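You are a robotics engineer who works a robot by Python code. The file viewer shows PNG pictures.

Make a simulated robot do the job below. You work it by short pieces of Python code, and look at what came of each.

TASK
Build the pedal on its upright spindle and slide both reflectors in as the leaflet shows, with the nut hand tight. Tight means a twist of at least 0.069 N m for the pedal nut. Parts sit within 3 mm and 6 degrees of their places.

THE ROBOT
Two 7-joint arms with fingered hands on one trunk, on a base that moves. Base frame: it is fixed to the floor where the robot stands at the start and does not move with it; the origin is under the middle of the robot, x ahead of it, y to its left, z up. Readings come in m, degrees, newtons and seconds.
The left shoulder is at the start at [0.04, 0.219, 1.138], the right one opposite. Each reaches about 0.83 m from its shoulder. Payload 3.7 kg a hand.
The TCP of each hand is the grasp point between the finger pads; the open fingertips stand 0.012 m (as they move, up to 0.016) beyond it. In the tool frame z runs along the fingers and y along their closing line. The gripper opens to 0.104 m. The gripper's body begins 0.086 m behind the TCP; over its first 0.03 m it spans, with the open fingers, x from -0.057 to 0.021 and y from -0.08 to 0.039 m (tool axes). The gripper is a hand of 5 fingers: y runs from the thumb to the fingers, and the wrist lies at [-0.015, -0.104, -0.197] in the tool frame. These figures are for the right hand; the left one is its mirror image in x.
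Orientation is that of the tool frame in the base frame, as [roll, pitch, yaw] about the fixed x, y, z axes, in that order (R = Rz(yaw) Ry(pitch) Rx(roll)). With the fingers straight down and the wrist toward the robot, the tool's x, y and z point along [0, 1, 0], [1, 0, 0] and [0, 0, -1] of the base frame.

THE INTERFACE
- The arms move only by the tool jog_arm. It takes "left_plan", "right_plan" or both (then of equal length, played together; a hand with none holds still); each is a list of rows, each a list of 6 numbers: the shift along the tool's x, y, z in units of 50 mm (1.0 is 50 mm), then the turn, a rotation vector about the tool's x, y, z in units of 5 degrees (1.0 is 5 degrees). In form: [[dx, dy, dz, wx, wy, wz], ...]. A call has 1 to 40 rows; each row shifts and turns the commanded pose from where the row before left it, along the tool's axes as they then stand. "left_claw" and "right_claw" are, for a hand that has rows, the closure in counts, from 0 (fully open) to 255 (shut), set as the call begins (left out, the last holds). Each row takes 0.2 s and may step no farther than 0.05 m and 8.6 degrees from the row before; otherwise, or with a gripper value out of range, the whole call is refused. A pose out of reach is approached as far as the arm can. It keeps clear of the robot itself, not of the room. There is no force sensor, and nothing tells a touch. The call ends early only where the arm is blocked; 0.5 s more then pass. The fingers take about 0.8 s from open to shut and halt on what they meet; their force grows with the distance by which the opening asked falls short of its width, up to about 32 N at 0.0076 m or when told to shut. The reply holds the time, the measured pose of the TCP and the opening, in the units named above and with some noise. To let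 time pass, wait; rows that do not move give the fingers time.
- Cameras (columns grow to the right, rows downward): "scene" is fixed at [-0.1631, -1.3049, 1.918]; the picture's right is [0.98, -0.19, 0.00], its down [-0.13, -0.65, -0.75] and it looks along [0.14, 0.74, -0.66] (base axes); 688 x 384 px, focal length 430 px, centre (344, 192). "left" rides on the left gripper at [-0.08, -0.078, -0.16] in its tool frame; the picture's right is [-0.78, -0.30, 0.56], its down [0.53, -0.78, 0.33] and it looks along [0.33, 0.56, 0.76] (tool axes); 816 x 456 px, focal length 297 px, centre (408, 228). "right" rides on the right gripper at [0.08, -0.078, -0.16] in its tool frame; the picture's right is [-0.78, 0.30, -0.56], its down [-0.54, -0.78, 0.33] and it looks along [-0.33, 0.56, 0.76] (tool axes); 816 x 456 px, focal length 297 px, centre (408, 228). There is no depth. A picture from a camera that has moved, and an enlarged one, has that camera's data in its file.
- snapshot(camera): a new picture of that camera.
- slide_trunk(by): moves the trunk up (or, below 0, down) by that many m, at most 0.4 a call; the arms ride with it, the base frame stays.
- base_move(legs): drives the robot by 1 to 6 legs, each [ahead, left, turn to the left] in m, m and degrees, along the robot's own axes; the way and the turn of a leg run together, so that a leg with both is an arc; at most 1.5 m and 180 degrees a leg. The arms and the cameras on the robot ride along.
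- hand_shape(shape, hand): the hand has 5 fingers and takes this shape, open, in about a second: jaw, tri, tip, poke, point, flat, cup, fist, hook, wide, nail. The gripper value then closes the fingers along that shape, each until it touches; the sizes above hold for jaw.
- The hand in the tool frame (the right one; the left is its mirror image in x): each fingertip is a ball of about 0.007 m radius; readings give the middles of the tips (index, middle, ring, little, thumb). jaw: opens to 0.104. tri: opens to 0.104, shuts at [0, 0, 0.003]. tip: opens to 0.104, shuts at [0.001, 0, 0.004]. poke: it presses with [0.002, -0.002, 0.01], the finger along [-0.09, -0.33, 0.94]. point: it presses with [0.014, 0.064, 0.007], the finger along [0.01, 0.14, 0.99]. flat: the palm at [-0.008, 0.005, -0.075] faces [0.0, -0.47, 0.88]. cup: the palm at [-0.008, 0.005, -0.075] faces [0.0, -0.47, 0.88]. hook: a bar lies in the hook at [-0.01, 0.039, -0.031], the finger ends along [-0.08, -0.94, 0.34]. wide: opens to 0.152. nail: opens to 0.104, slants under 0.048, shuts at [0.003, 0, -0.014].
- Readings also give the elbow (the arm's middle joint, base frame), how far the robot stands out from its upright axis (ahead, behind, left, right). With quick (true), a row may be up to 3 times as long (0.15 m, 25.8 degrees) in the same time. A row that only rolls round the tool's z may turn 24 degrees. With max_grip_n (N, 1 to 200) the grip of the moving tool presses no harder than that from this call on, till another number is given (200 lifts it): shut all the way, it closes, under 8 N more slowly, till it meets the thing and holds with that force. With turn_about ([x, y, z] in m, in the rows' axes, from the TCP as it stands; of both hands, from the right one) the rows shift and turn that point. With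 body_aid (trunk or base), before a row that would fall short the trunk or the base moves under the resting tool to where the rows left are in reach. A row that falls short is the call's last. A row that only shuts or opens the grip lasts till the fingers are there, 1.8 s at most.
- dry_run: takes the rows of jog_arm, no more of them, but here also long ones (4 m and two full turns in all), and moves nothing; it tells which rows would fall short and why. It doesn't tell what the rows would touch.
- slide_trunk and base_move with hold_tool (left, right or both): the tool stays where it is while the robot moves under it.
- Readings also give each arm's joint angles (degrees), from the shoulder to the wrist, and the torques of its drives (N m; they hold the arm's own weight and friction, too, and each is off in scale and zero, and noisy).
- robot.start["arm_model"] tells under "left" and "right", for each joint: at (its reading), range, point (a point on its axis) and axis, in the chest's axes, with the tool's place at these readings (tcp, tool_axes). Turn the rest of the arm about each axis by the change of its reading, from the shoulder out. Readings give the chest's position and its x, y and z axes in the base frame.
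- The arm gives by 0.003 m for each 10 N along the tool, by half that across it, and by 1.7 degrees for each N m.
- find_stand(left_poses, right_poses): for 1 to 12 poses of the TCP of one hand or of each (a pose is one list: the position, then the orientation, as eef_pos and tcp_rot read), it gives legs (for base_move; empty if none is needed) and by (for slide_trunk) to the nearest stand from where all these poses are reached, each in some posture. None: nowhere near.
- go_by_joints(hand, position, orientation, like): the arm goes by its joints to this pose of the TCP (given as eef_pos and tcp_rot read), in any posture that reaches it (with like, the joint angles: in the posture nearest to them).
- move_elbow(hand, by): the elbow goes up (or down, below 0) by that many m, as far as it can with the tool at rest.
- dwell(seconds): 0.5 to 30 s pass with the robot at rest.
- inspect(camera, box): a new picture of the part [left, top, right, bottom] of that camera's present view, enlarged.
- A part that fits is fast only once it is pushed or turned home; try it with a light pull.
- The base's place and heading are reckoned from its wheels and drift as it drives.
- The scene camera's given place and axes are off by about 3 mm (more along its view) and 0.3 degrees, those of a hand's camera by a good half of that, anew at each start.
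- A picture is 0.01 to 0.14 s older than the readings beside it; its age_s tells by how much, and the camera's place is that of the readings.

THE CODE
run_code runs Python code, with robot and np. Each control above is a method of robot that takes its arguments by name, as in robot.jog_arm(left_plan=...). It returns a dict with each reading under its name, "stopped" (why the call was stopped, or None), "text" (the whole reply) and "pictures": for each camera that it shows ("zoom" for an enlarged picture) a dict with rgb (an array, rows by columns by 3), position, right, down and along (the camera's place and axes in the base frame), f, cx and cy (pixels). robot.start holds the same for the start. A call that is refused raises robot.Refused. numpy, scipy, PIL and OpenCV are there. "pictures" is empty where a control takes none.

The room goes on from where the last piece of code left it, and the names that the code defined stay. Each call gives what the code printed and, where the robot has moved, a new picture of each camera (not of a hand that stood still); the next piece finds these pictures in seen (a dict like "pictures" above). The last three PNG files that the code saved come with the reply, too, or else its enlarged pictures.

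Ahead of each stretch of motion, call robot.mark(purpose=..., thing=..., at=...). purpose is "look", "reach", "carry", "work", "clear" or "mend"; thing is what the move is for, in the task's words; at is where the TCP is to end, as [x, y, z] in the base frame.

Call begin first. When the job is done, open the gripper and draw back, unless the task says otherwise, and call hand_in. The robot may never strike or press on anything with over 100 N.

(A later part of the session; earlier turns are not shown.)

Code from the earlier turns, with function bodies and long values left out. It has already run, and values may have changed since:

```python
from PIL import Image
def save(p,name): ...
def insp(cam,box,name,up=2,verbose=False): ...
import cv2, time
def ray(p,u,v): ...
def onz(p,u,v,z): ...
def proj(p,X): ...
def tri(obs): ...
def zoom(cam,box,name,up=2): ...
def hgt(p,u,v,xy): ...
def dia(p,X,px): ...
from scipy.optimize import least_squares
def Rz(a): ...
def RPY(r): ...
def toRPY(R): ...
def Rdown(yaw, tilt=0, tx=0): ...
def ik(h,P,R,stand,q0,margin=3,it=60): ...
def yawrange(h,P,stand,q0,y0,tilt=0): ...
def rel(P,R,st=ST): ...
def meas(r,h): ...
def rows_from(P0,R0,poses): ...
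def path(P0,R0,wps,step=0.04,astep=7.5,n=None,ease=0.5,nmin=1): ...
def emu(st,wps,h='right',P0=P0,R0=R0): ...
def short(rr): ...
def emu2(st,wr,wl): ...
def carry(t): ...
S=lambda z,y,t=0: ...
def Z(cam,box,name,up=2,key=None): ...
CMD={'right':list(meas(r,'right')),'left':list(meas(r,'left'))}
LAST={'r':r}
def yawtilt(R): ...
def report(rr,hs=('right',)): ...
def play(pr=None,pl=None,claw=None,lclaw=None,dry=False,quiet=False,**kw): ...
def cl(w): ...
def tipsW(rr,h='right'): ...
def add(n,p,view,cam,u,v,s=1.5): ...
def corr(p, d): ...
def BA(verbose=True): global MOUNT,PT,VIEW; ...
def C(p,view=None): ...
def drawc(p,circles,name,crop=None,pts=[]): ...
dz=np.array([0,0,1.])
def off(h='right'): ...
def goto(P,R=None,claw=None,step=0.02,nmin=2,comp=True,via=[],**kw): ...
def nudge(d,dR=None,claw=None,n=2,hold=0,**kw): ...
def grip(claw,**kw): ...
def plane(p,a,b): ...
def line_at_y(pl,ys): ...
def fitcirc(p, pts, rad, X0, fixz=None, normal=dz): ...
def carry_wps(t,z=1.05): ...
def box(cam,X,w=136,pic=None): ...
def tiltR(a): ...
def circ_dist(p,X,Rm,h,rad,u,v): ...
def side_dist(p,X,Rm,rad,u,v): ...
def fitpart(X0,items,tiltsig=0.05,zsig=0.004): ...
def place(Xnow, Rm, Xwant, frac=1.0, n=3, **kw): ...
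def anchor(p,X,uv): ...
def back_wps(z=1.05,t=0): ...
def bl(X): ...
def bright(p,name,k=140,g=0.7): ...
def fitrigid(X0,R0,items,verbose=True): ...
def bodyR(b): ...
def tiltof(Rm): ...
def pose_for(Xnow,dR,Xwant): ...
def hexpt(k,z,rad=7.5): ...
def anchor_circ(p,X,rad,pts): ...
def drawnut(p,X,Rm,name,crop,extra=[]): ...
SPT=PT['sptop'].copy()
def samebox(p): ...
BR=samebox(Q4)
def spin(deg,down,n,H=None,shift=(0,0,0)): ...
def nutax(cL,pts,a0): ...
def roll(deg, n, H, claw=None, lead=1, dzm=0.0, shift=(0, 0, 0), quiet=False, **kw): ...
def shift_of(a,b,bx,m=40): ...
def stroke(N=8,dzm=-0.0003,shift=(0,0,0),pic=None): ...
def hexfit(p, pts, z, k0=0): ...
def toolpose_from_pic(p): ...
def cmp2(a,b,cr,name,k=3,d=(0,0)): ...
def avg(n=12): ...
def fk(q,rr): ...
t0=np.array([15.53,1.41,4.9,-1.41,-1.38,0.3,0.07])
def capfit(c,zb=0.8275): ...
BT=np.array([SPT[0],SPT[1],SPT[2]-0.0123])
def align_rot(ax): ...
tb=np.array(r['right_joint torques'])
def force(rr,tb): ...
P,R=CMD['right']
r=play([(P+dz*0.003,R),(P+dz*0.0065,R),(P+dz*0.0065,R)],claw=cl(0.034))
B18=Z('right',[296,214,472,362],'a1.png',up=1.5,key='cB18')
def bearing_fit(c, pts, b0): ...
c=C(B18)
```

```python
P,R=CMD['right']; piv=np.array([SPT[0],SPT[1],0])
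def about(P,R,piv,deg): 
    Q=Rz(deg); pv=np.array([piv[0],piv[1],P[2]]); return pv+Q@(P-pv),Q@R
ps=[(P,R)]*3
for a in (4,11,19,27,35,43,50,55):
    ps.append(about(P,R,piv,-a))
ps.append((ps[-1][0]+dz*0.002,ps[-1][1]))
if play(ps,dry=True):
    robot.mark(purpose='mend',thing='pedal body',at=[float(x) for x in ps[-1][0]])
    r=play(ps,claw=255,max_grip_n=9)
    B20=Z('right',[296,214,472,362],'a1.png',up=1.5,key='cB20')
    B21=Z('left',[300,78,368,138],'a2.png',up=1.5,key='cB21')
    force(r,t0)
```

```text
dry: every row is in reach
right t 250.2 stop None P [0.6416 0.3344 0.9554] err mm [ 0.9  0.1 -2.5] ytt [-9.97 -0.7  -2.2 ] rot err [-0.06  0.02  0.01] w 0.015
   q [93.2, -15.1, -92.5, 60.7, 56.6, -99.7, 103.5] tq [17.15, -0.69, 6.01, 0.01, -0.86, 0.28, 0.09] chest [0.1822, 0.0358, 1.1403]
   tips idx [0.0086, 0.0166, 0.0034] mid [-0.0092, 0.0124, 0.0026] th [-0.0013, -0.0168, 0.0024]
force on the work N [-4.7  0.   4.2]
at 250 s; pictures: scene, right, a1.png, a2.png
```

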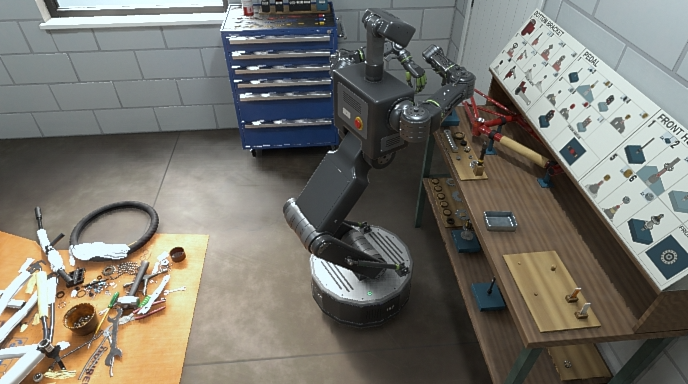

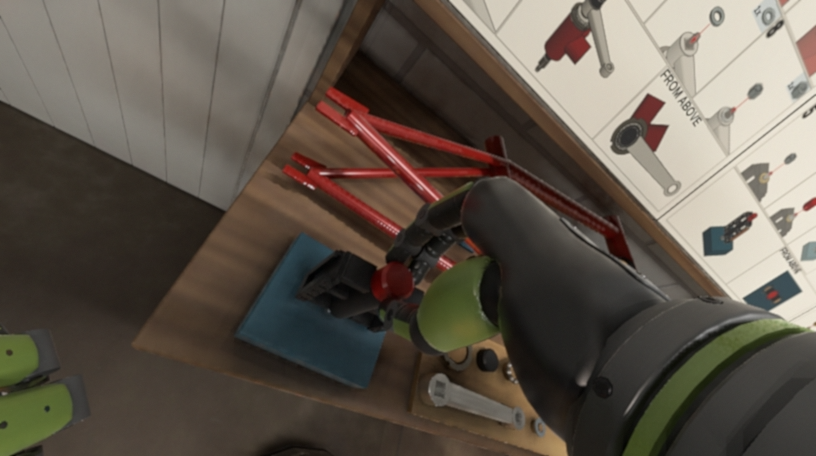

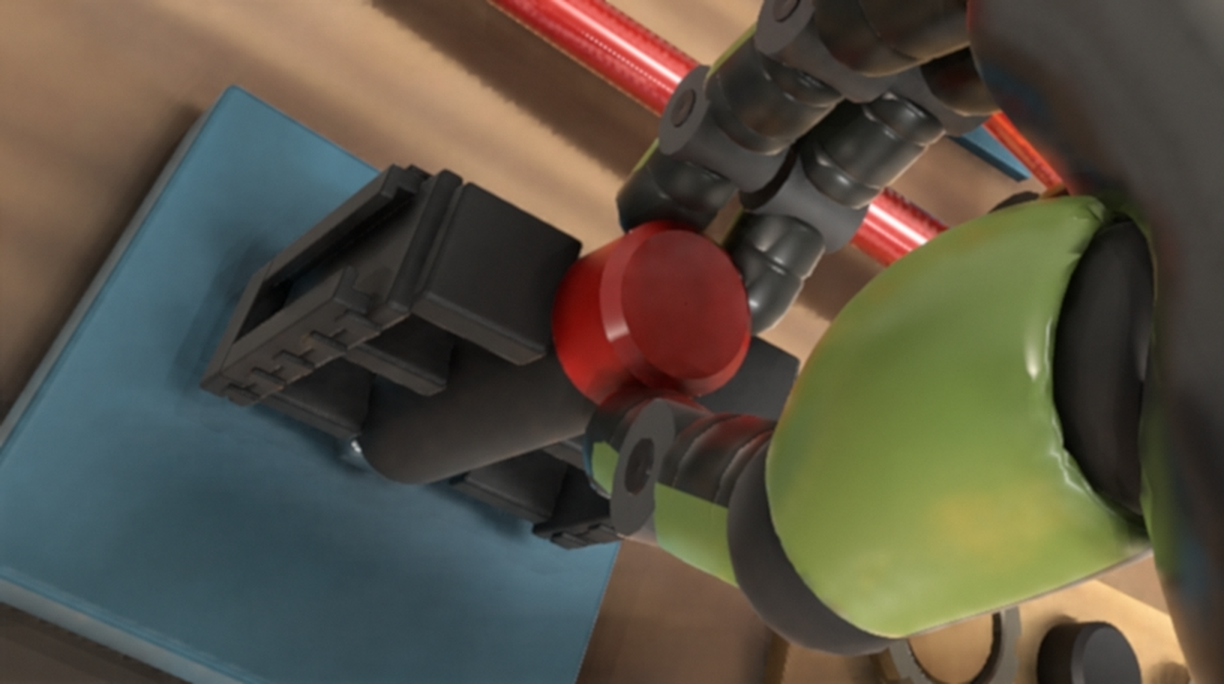

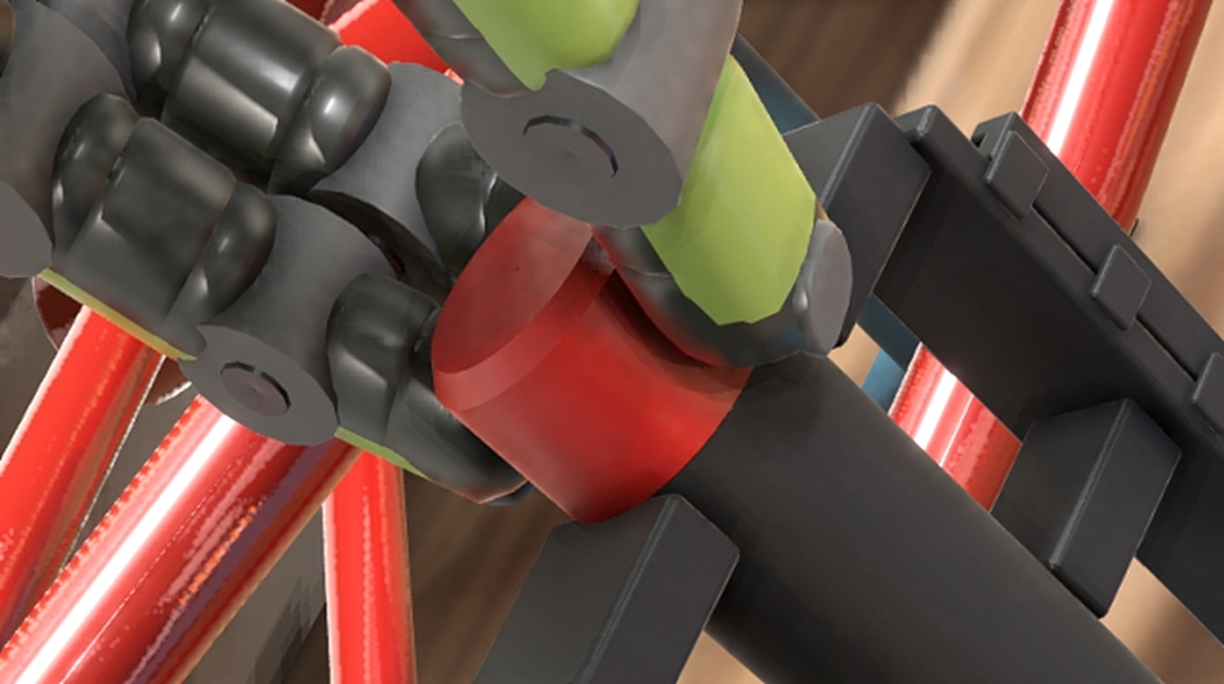

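```python
c=C(B20)
b,q=bearing_fit(c,[((30.5,-9,0),(424,290)),((30.5,9,0),(468,182)),((11,-9,0),(543,355)),((11,9,0),(581,243)),((0,0,15.8),(686,304))],80)
p=robot.snapshot(camera='right')['pictures']['right']
B22=Z('right',[700,150,816,330],'a1.png',up=1.0,key='cB22')
```

```text
bearing 82.8 shift mm [1.  1.3] [ 0.4  2.3  1.5 -0.7  0.5 -2.2  0.1 -0.3 -2.5  0.8]
at 250 s; pictures: a1.png
```

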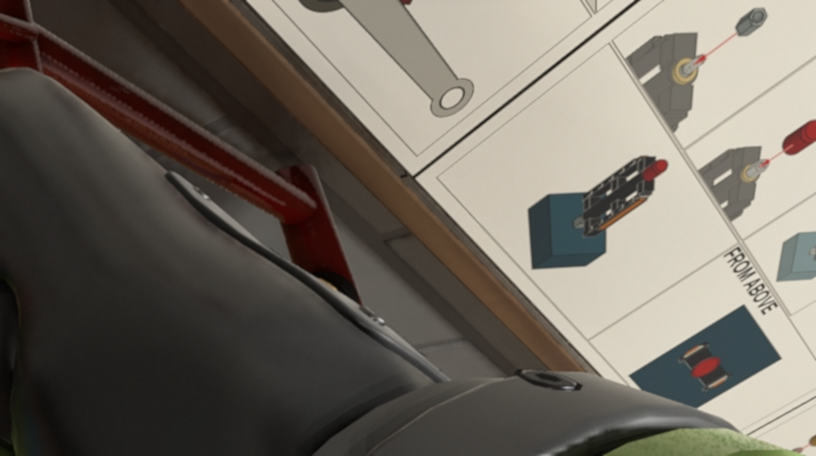

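```python
P,R=CMD['right']; P1,R1=about(P-dz*0.0018,R,piv,-2.8)
r=play([(P1,R1),(P1,R1)],quiet=True)
robot.mark(purpose='clear',thing='red cap',at=[float(P1[0]),float(P1[1])-0.01,1.005])
ps=[(P1,R1)]*2+path(P1,R1,[(P1+dz*0.028,R1),(P1+np.array([0.004,-0.015,0.052]),Rdown(-12))],step=0.025)
r=play(ps,claw=cl(0.042))
r=robot.hand_shape(shape='tip',hand='right'); LAST['r']=r; report(r)
B23=Z('right',[296,214,472,362],'a1.png',up=1.5,key='cB23')
B24=Z('left',[300,78,420,198],'a2.png',up=1.5,key='cB24')
RF1=np.array([0.6396,-0.7025,0.886])
P,R=CMD['right']
wp=[((0.665,0.22,1.03),Rdown(-12)),((0.675,0.1,1.04),Rdown(-14,1)),((0.685,-0.10,1.045),Rdown(-22,3)),((0.665,-0.32,1.03),Rdown(-42,7)),((0.635,-0.55,0.98),Rdown(-75,12)),(RF1+np.array([0,0.015,0.05]),Rdown(-94,15)),(RF1+dz*0.028,Rdown(-96.5,15))]
ps=path(P,R,wp,step=0.045); print(len(ps)); play(ps+[(RF1-dz*0.006,Rdown(-96.5,15))],dry=True)
```

```text
right t 253.5 stop None P [0.6447 0.3186 1.0088] err mm [ 0.1 -0.8  0.7] ytt [-11.6  -0.2   0.2] rot err [-0.15  0.24  0.4 ] w 0.0413
   q [98.0, -12.0, -88.3, 62.9, 61.0, -103.4, 102.2] tq [15.33, 1.22, 5.07, -0.72, -0.69, -0.17, 0.0] chest [0.1817, 0.0364, 1.143]
   tips idx [0.009, 0.0289, 0.0051] mid [-0.0082, 0.0291, 0.0042] th [-0.0004, -0.0283, 0.0035]
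right t 254.4 stop None P [0.6446 0.3185 1.0088] err mm [-0.  -0.9  0.7] ytt [-11.8  -0.2   0.3] rot err [-0.13  0.33  0.2 ] w 0.0945
   q [98.0, -12.0, -88.2, 62.8, 61.1, -103.5, 102.2] tq [15.7, 1.38, 4.99, -0.43, -0.73, -0.09, -0.04] chest [0.1817, 0.0365, 1.143]
   tips idx [0.0008, 0.0543, 0.0041] mid [-0.0085, -0.0019, -0.042] th [-0.0006, -0.0587, 0.0017]
25
dry: every row is in reach
at 257 s; pictures: scene, right, a1.png, a2.png
```

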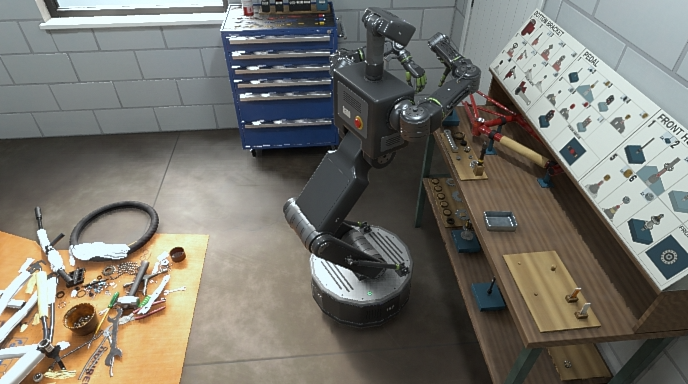

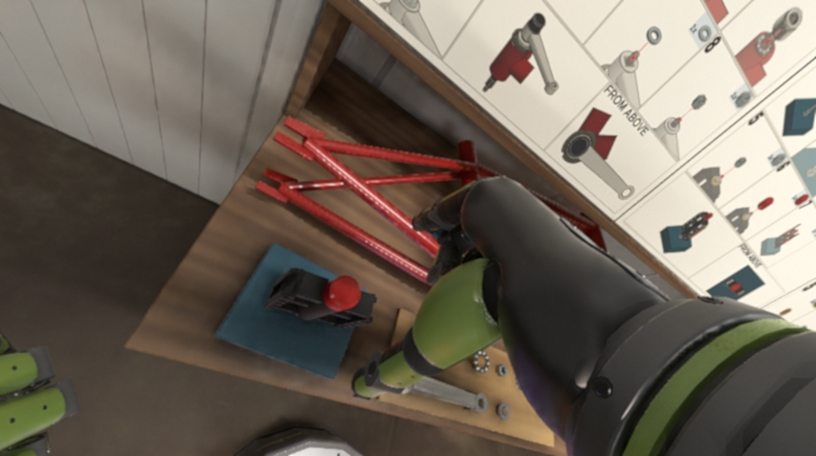

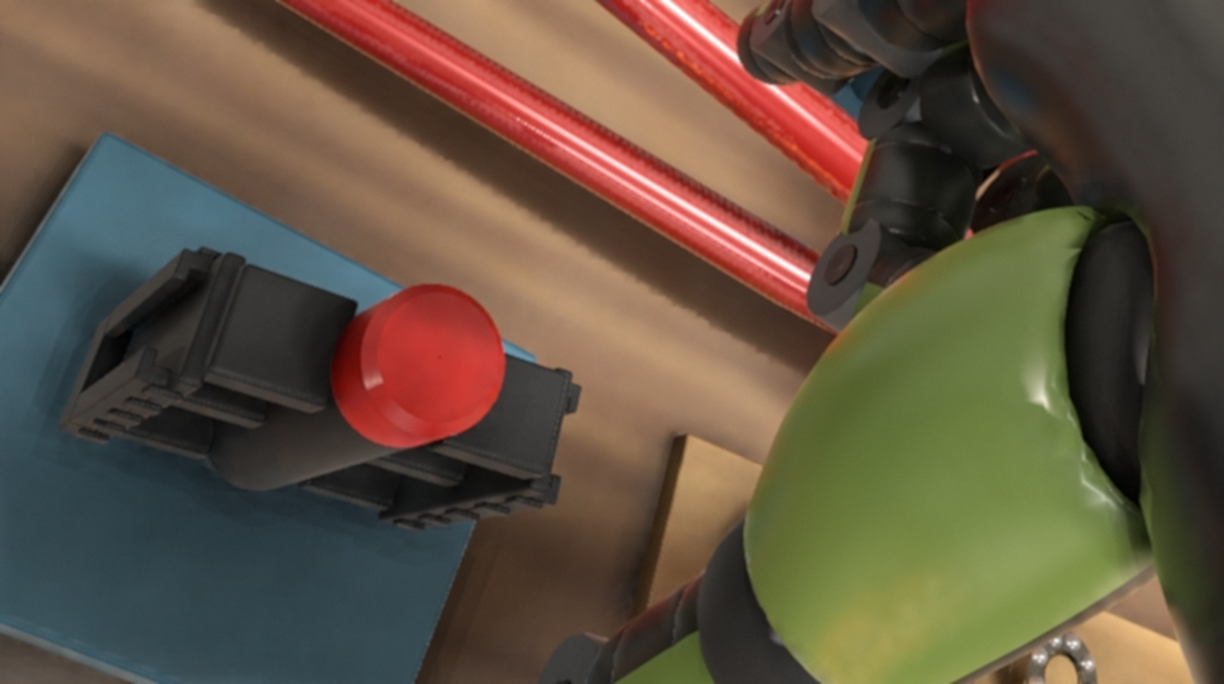

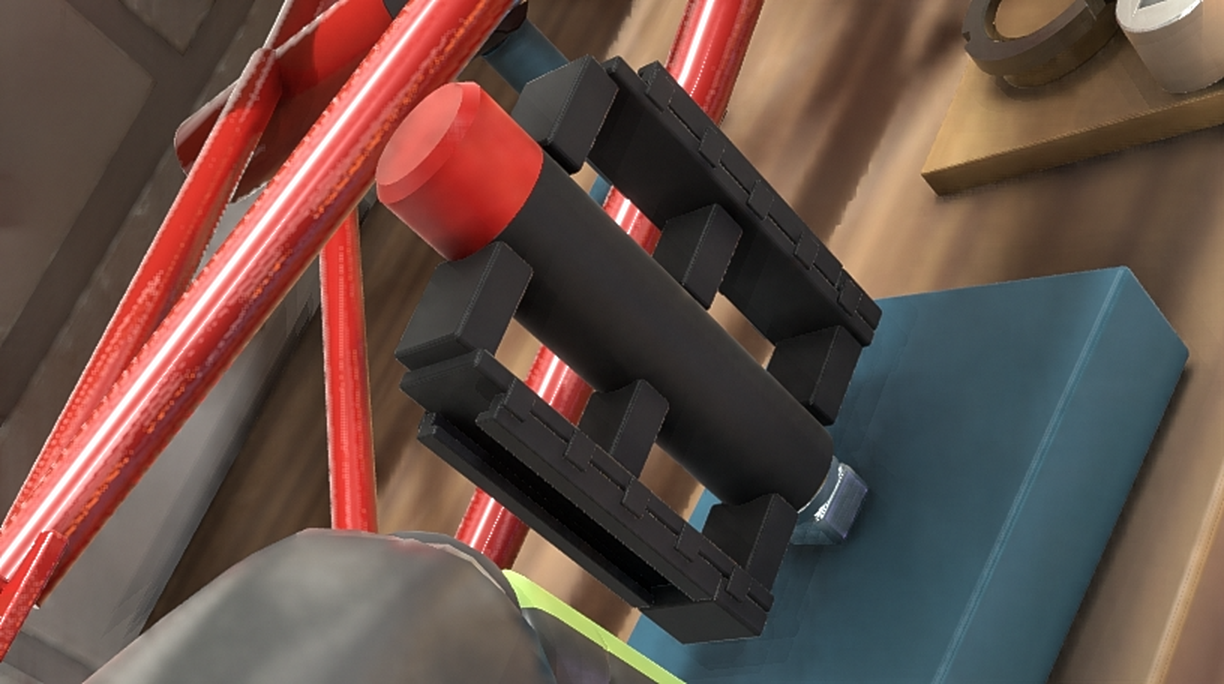

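```python
b,q=bearing_fit(C(B23),[((30.5,-9,0),(208,370)),((30.5,9,0),(245,264)),((11,9,0),(356,303)),((-30.5,9,0),(563,373)),((-30.5,-9,0),(547,472)),((0,0,15.8),(440,356))],90)
robot.mark(purpose='reach',thing='first reflector',at=[float(x) for x in RF1-dz*0.006])
r=play(ps,claw=cl(0.024))
p=robot.snapshot(camera='right')['pictures']['right']
C1=Z('right',box('right',RF1-dz*0.02,170,p),'a1.png',up=1.5,key='rC1')
C2=Z('left',[300,78,420,198],'a2.png',up=1.5,key='rC2')
```

```text
bearing 88.3 shift mm [0.8 1.2] [ 1.   0.6  0.8  0.7  0.  -1.1  3.2 -0.2 -2.3 -0.7 -2.5  0.6]
right t 263.6 stop None P [ 0.6413 -0.7065  0.9168] err mm [ 1.7 -4.   2.8] ytt [-96.18  14.8   -0.28] rot err [-0.27  0.23  0.32] w 0.0239
   q [117.4, 111.9, -107.1, 69.3, 43.7, -73.2, 84.3] tq [-0.3, -8.27, 6.11, 1.8, -0.78, 0.35, -0.02] chest [0.1805, 0.0316, 1.1375]
   tips idx [-0.0001, 0.0186, 0.0041] mid [-0.0085, -0.0039, -0.0467] th [0.0008, -0.0197, 0.0033]
at 264 s; pictures: scene, right, a1.png, a2.png
```

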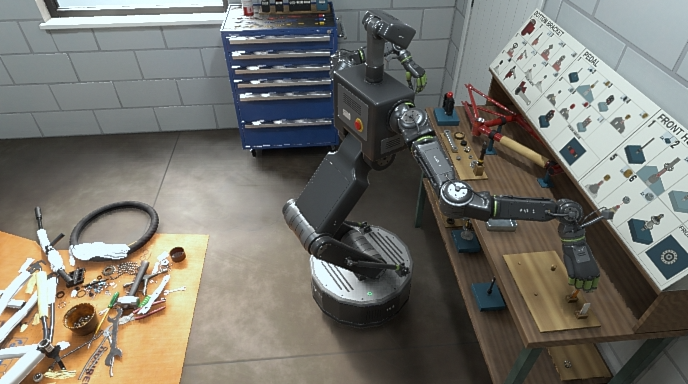

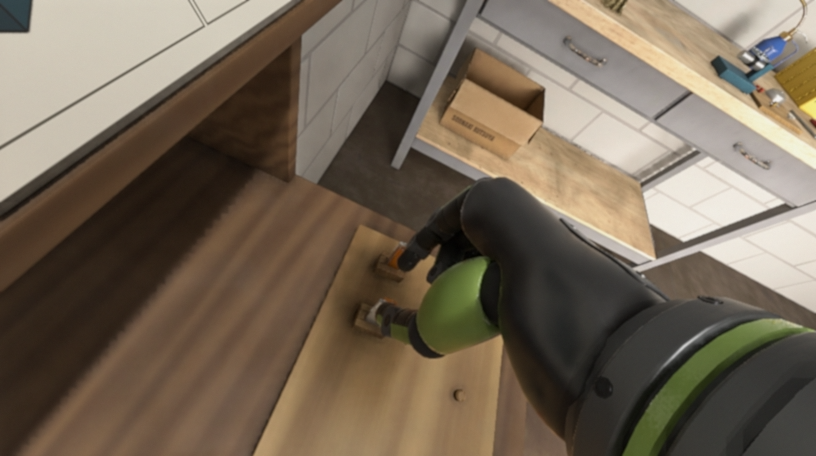

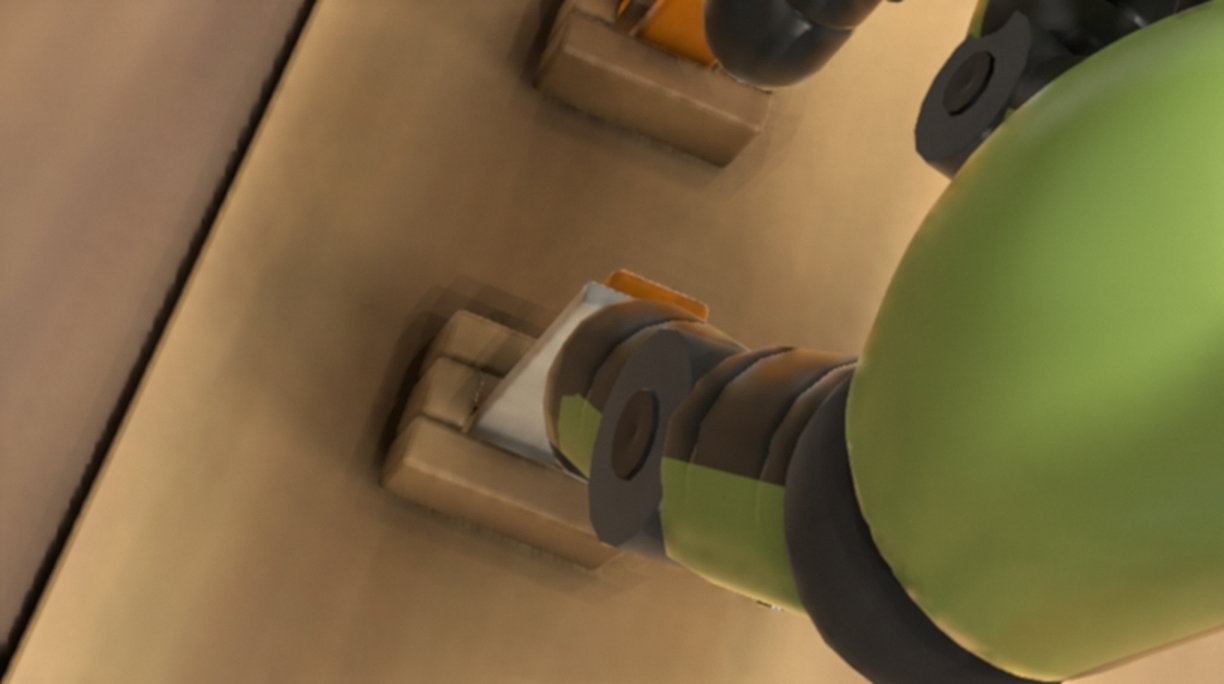

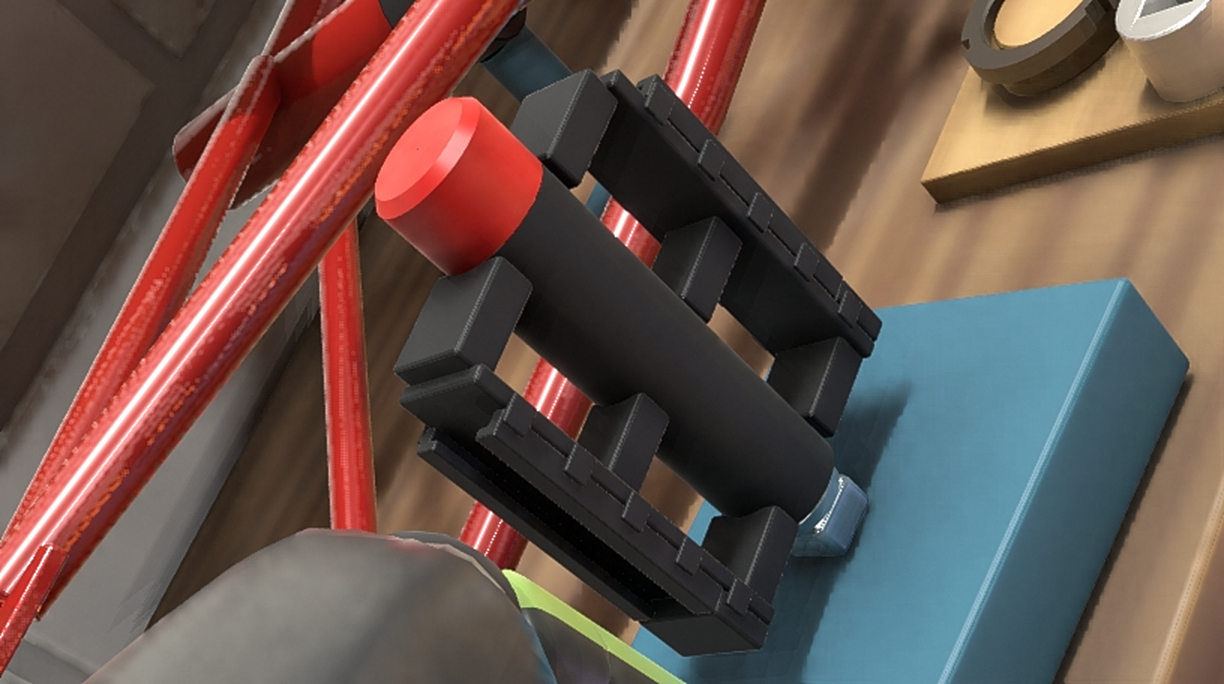

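```python
C3=Z('right',[356,284,416,318],'a1.png',up=1.5,key='rC3')
c=C(C1); P_,R_=toolpose_from_pic(C1); print(P_)
for z in (0.884,0.886,0.888):
    print(z,[np.round(onz(c,*q,z),4) for q in [(591,282),(584,293),(622,269),(709,308),(606,282)]])
print('holder',[np.round(onz(c,*q,0.8395),4) for q in [(462,310),(415,418),(470,432),(560,470),(500,378)]])
print(PT['r1a'],PT['r1b'],PT['h1'])
```

```text
[ 0.6431 -0.705   0.9176]
0.884 [array([ 0.6478, -0.7033,  0.884 ]), array([ 0.6483, -0.702 ,  0.884 ]), array([ 0.645 , -0.7056,  0.884 ]), array([ 0.635 , -0.7045,  0.884 ]), array([ 0.6463, -0.7038,  0.884 ])]
0.886 [array([ 0.6482, -0.7026,  0.886 ]), array([ 0.6487, -0.7013,  0.886 ]), array([ 0.6454, -0.7049,  0.886 ]), array([ 0.6355, -0.7038,  0.886 ]), array([ 0.6467, -0.7031,  0.886 ])]
0.888 [array([ 0.6486, -0.702 ,  0.888 ]), array([ 0.649 , -0.7007,  0.888 ]), array([ 0.6458, -0.7042,  0.888 ]), array([ 0.636 , -0.7031,  0.888 ]), array([ 0.6471, -0.7024,  0.888 ])]
holder [array([ 0.6537, -0.7102,  0.8395]), array([ 0.6555, -0.6964,  0.8395]), array([ 0.6487, -0.6966,  0.8395]), array([ 0.6371, -0.6954,  0.8395]), array([ 0.647 , -0.7037,  0.8395])]
[ 0.6481 -0.7009  0.8869] [ 0.6331 -0.6992  0.8867] [ 0.6274 -0.6899  0.8278]
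at 264 s; pictures: a1.png
```

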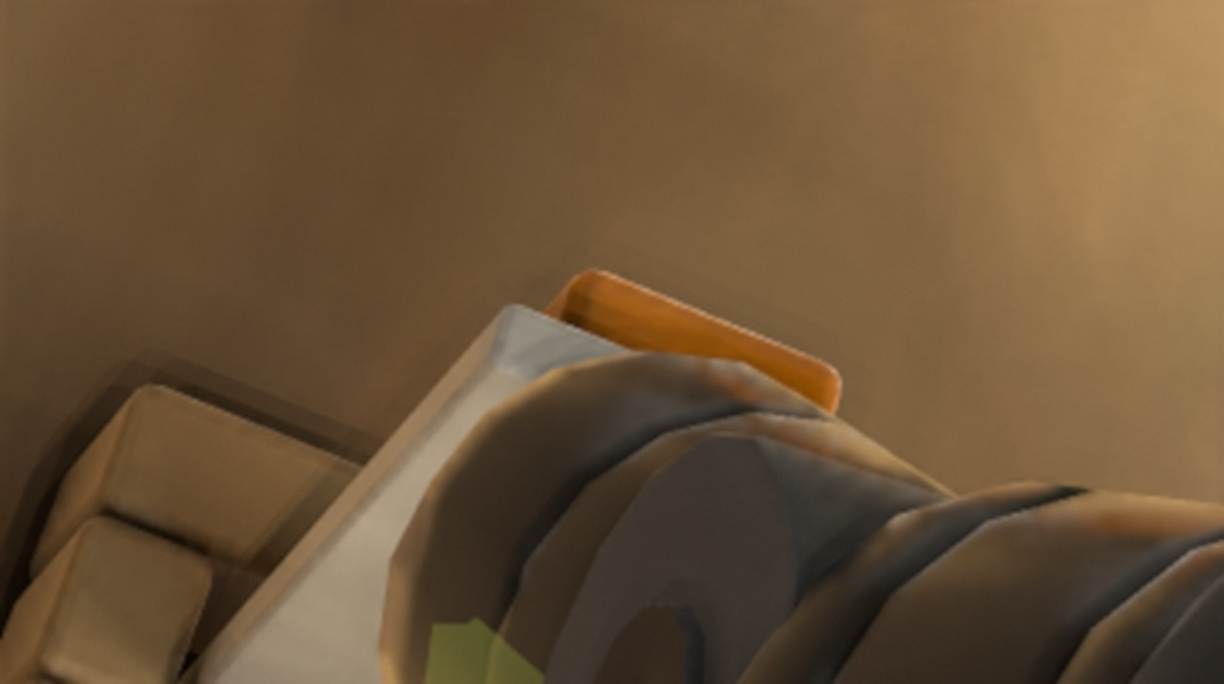

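```python
P,R=CMD['right']; TIP=np.array([0.0005,0,0.0037])
G1=np.array([0.6407,-0.7023,0.8795]); d=G1-R@TIP-P_; print(d)
r=play(path(P,R,[(P+d*np.array([1,1,0.5]),R),(P+d,R)],step=0.012),claw=cl(0.02))
C4=Z('right',BR,'a1.png',up=1.5,key='rC4')
```

```text
[-0.0038  0.0028 -0.0346]
right t 265.5 stop None P [ 0.6386 -0.6994  0.8819] err mm [2.8 0.3 2.5] ytt [-96.3   14.8   -0.37] rot err [-0.36  0.24  0.2 ] w 0.0191
   q [117.3, 113.2, -113.3, 70.2, 44.0, -68.7, 88.7] tq [-0.48, -7.89, 6.0, 1.39, -0.76, 0.34, -0.02] chest [0.1802, 0.0317, 1.1375]
   tips idx [0.0003, 0.0165, 0.0043] mid [-0.0085, -0.0039, -0.0467] th [-0.0003, -0.018, 0.0032]
at 266 s; pictures: scene, right, a1.png
```

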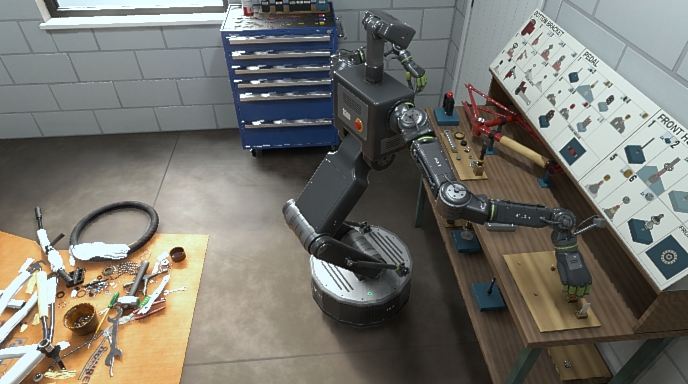

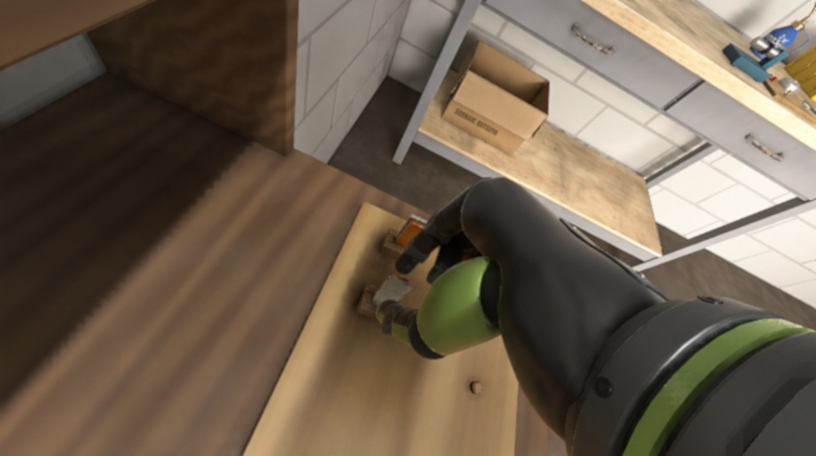

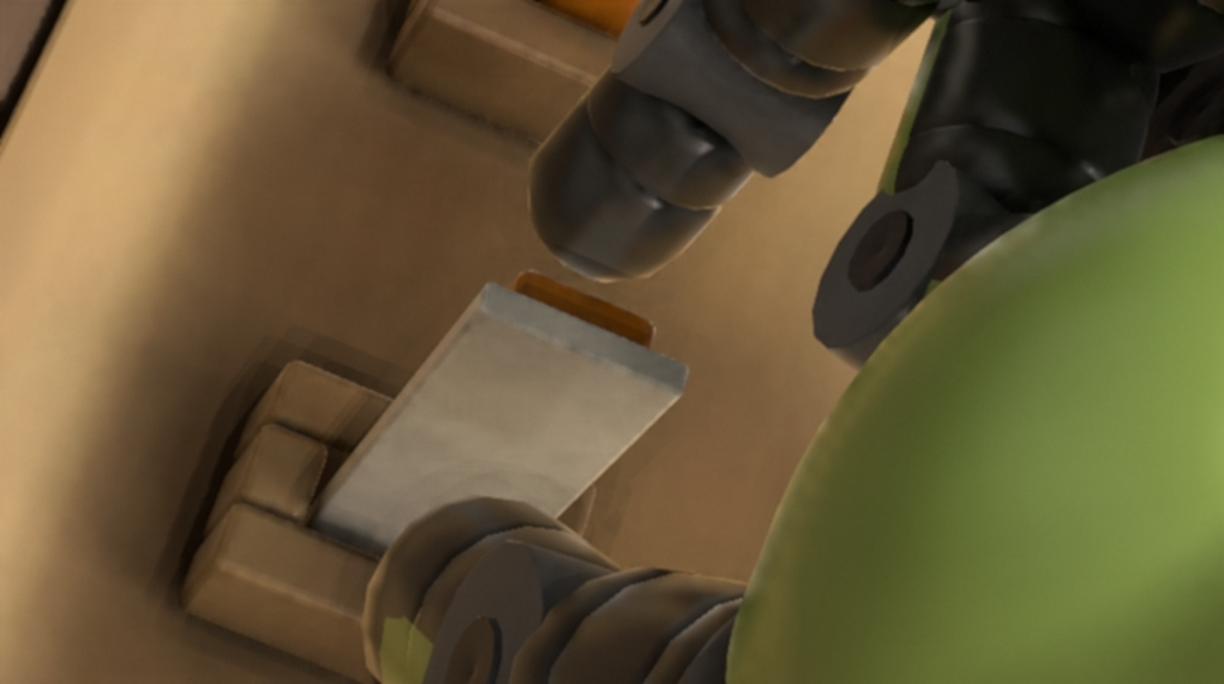

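```python
c=C(C4); P_,R_=toolpose_from_pic(C4); print(P_)
for nm,a,b_ in (('corner',(591,282),(489,282)),('lensL',(622,269),(526,269)),('lensR',(709,308),(656,326)),('hold',(462,310),(297,359)),('hold2',(415,418),(236,501))):
    print(nm,tri([(C(C1),*a),(c,*b_)]))
for z in (0.886,):
    X=[onz(c,*q,z) for q in [(489,282),(690,367),(682,396),(480,312),(526,269),(656,326)]]; print(np.round(X,4))
    ctr=(np.mean(X[2:4],0)+np.mean(X[4:6],0))/2; print('centre',ctr,'width',np.linalg.norm(X[0]-X[1]),'bearing',np.degrees(np.arctan2(*(X[1]-X[0])[[1,0]])),'rel pinch (world mm)',np.round((ctr-(P_+R_@TIP))*1000,1))
ft=np.array(r['right_fingertips'])
drawc(c,[(P_+R_@ft[i],0.0075,np.array([c['right'],c['down'],c['along']]).T) for i in (0,4)],'cmp.png',pts=[P_+R_@TIP,ctr])
```

```text
[ 0.6373 -0.7017  0.8818]
corner (array([ 0.6505, -0.6981,  0.8993]), [np.float64(0.0002964091263152398), np.float64(0.0002964091263150797)])
lensL (array([ 0.6472, -0.7018,  0.8948]), [np.float64(0.000118590381501995), np.float64(0.00011859038150193191)])
lensR (array([ 0.6381, -0.6999,  0.8972]), [np.float64(0.00025003833128610755), np.float64(0.00025003833128605876)])
hold (array([ 0.6561, -0.7038,  0.8605]), [np.float64(0.0005035831886497716), np.float64(0.0005035831886494683)])
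hold2 (array([ 0.6587, -0.6892,  0.8681]), [np.float64(0.0005863015657539059), np.float64(0.000586301565753807)])
[[ 0.6475 -0.7039  0.886 ]
 [ 0.6316 -0.7027  0.886 ]
 [ 0.6318 -0.7003  0.886 ]
 [ 0.6476 -0.7016  0.886 ]
 [ 0.6451 -0.7058  0.886 ]
 [ 0.6347 -0.7048  0.886 ]]
centre [ 0.6398 -0.7031  0.886 ] width 0.01590617193497025 bearing 175.35970975606995 rel pinch (world mm) [ 1.1 -1.3  7.7]
at 266 s; pictures: cmp.png
```

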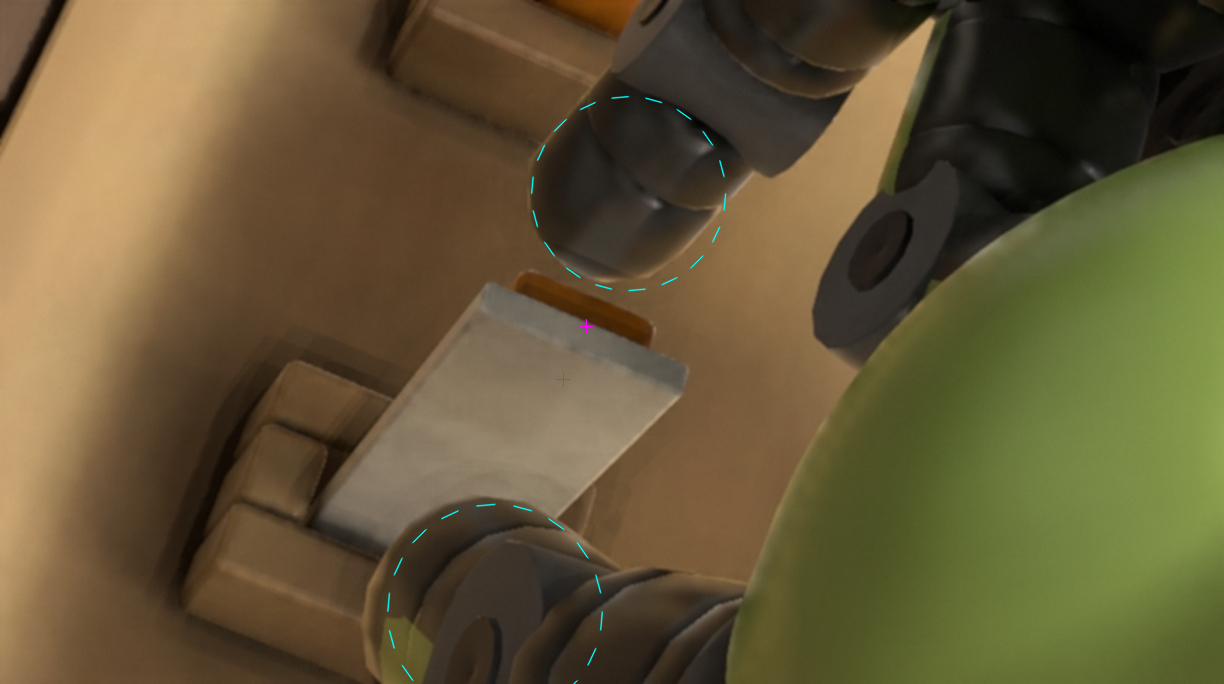

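```python
P,R=CMD['right']; P1=P+np.array([0.0003,-0.0016,0.0005])
r=play([(P1,R)]*4,claw=255,max_grip_n=12)
C5=Z('right',BR,'a1.png',up=1.5,key='rC5')
```

```text
right t 266.8 stop None P [ 0.6391 -0.702   0.8822] err mm [ 3.  -0.7  2.3] ytt [-96.2   14.8   -0.37] rot err [-0.36  0.24  0.3 ] w 0.004
   q [117.3, 113.0, -113.4, 69.6, 44.2, -68.5, 88.5] tq [0.01, -8.14, 5.77, 1.19, -0.74, 0.41, -0.01] chest [0.1802, 0.0317, 1.1375]
   tips idx [0.0018, 0.0047, 0.0041] mid [-0.0089, -0.0039, -0.0504] th [0.0009, -0.0114, 0.0018]
at 267 s; pictures: scene, right, a1.png
```

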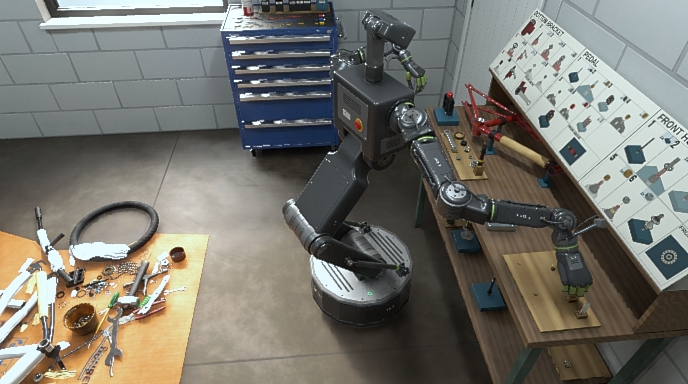

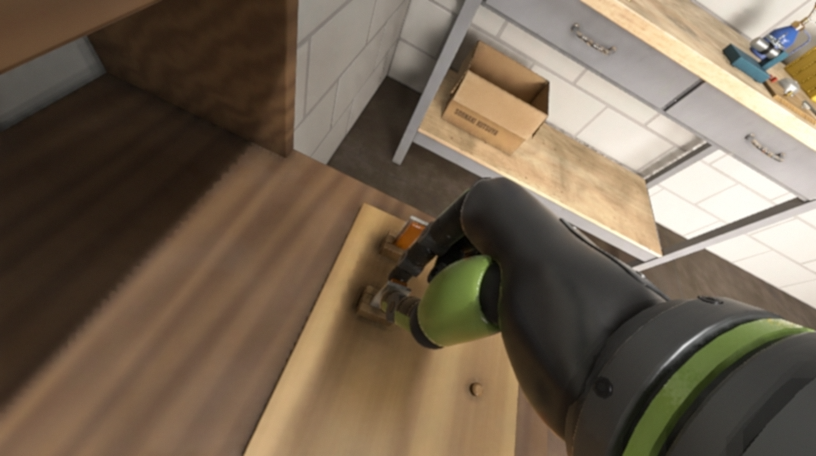

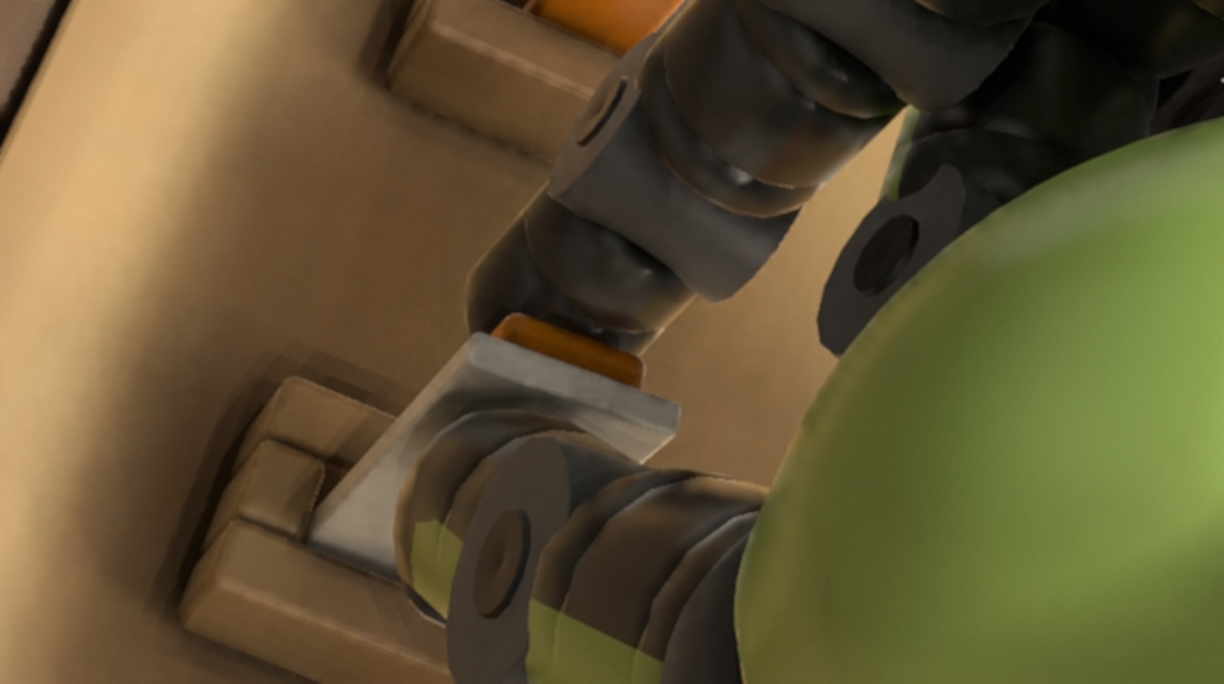

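```python
P,R=CMD['right']
robot.mark(purpose='carry',thing='first reflector',at=[0.645,0.372,0.96])
r=play([(P+dz*z,R) for z in (0.005,0.012,0.02,0.03,0.038)])
C6=Z('right',[326,254,462,330],'a1.png',up=1.5,key='rC6')
C7=Z('scene',[545,270,635,330],'a2.png',up=1.5,key='rC7')
```

```text
right t 268.3 stop None P [ 0.6395 -0.7025  0.9196] err mm [ 3.4 -1.2  1.7] ytt [-96.2   14.8   -0.37] rot err [-0.36  0.24  0.3 ] w 0.0034
   q [115.6, 112.4, -105.7, 70.6, 44.1, -73.6, 84.8] tq [-0.08, -8.13, 5.87, 1.17, -0.63, 0.45, -0.09] chest [0.1801, 0.0317, 1.1375]
   tips idx [0.0018, 0.0047, 0.0041] mid [-0.0093, -0.0014, -0.0586] th [0.0009, -0.0114, 0.0018]
at 268 s; pictures: scene, right, a1.png, a2.png
```

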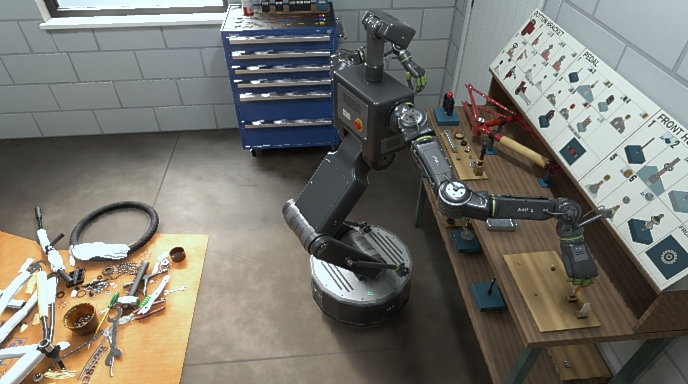

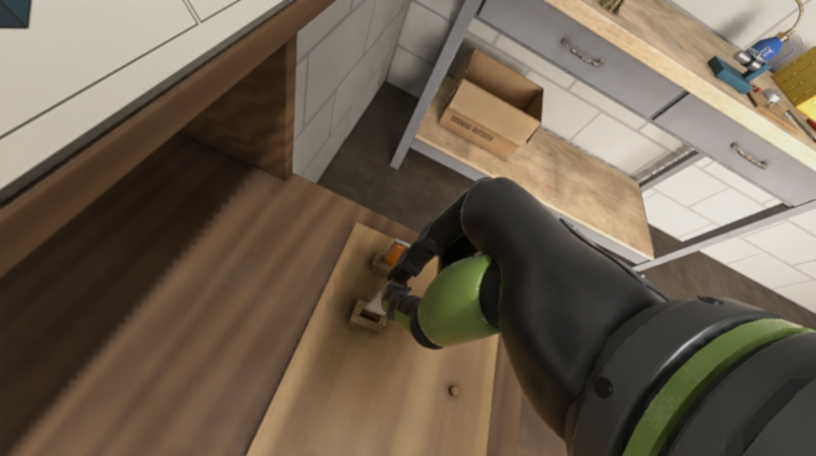

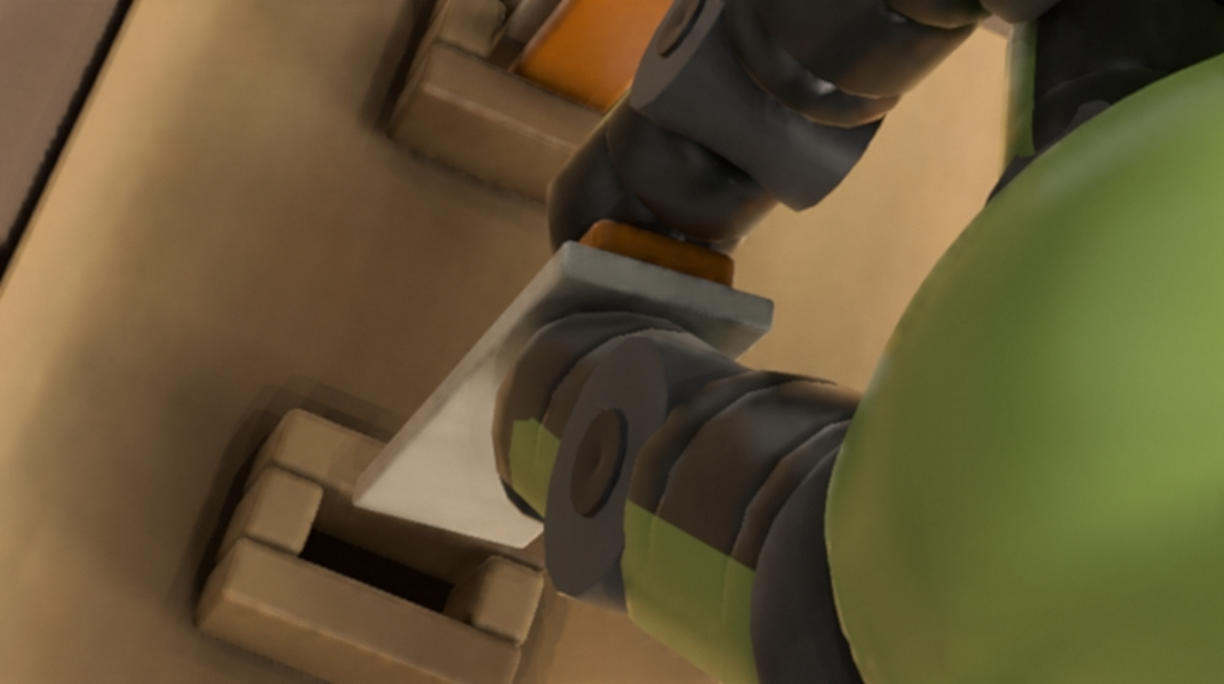

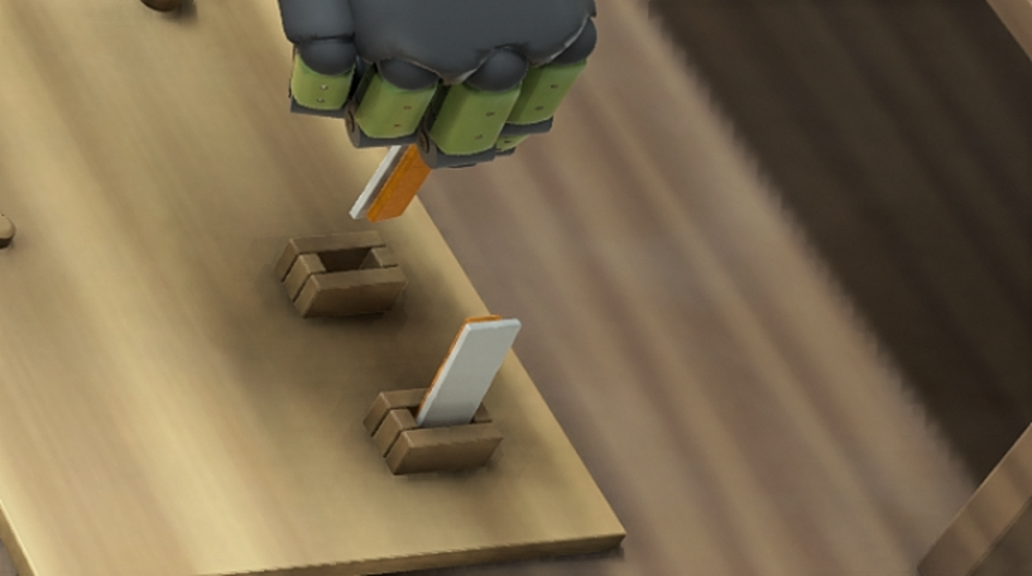

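```python
RL=58.5
def refl_edges(L=RL):
    E=[]
    for (n0,n1,w) in ((0,2.3,8),(2.3,4.5,5.25)):
        V=[[(n,s*w,z) for n,s in ((n0,-1),(n0,1),(n1,1),(n1,-1))] for z in (0,-L)]
        for k in range(4): E+=[(V[0][k],V[0][(k+1)%4]),(V[1][k],V[1][(k+1)%4]),(V[0][k],V[1][k])]
    return E
def draw_edges(p,sets,name,k=None,crop=None):
    im=np.ascontiguousarray(p['rgb']).copy()
    if k: im=np.clip(255*(im/k)**0.7,0,255).astype(np.uint8)
    for X,Rm,E,col in sets:
        for a,b in E:
            u=[tuple(int(x*16) for x in proj(p,X+Rm@np.array(m)/1000)) for m in (a,b)]; cv2.line(im,u[0],u[1],col,1,cv2.LINE_AA,4)
    if crop: im=im[crop[1]:crop[3],crop[0]:crop[2]]
    Image.fromarray(im).save(name)
c=C(C6); P_,R_=toolpose_from_pic(C6)
mp=[((2.3,-8,0),(569,240)),((0,-8,0),(561,272)),((2.3,8,0),(775,301)),((0,8,0),(769,333)),((4.5,-5.25,0),(603,217)),((4.5,5.25,0),(737,257)),((0,-8,-RL),(353,502)),((0,8,-RL),(527,547))]
Xr,Rr=fitrigid(np.array([0.640,-0.6985,0.924]),bodyR(-94),[(c,'m',mp)])
print(Xr,Rr, 'bearing',np.degrees(np.arctan2(Rr[1,0],Rr[0,0])))
HX=R_.T@(Xr-P_); HR=R_.T@Rr; print('in tool',np.round(HX*1000,1),np.round(HR,3))
draw_edges(c,[(Xr,Rr,refl_edges(),(0,255,255))],'a1.png')
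draw_edges(C(C7),[(Xr,Rr,refl_edges(),(0,255,255))],'a2.png')
```

```text
res [-4.1 -0.  -1.7 -2.1 -1.4 -1.1  0.6 -3.3  3.3  5.2  5.3  4.6  0.7  0.2 -0.9 -0.3]
[ 0.6415 -0.7     0.9246] [[ 0.0501 -0.9987 -0.0129]
 [-0.9976 -0.0494 -0.0485]
 [-0.0478 -0.0153  0.9987]] bearing -87.12324131291851
in tool [ 2.7 -3.4 -3.2] [[ 0.143 -0.958  0.249]
 [ 0.986  0.161  0.052]
 [ 0.09  -0.238 -0.967]]
at 268 s; pictures: a1.png, a2.png
```

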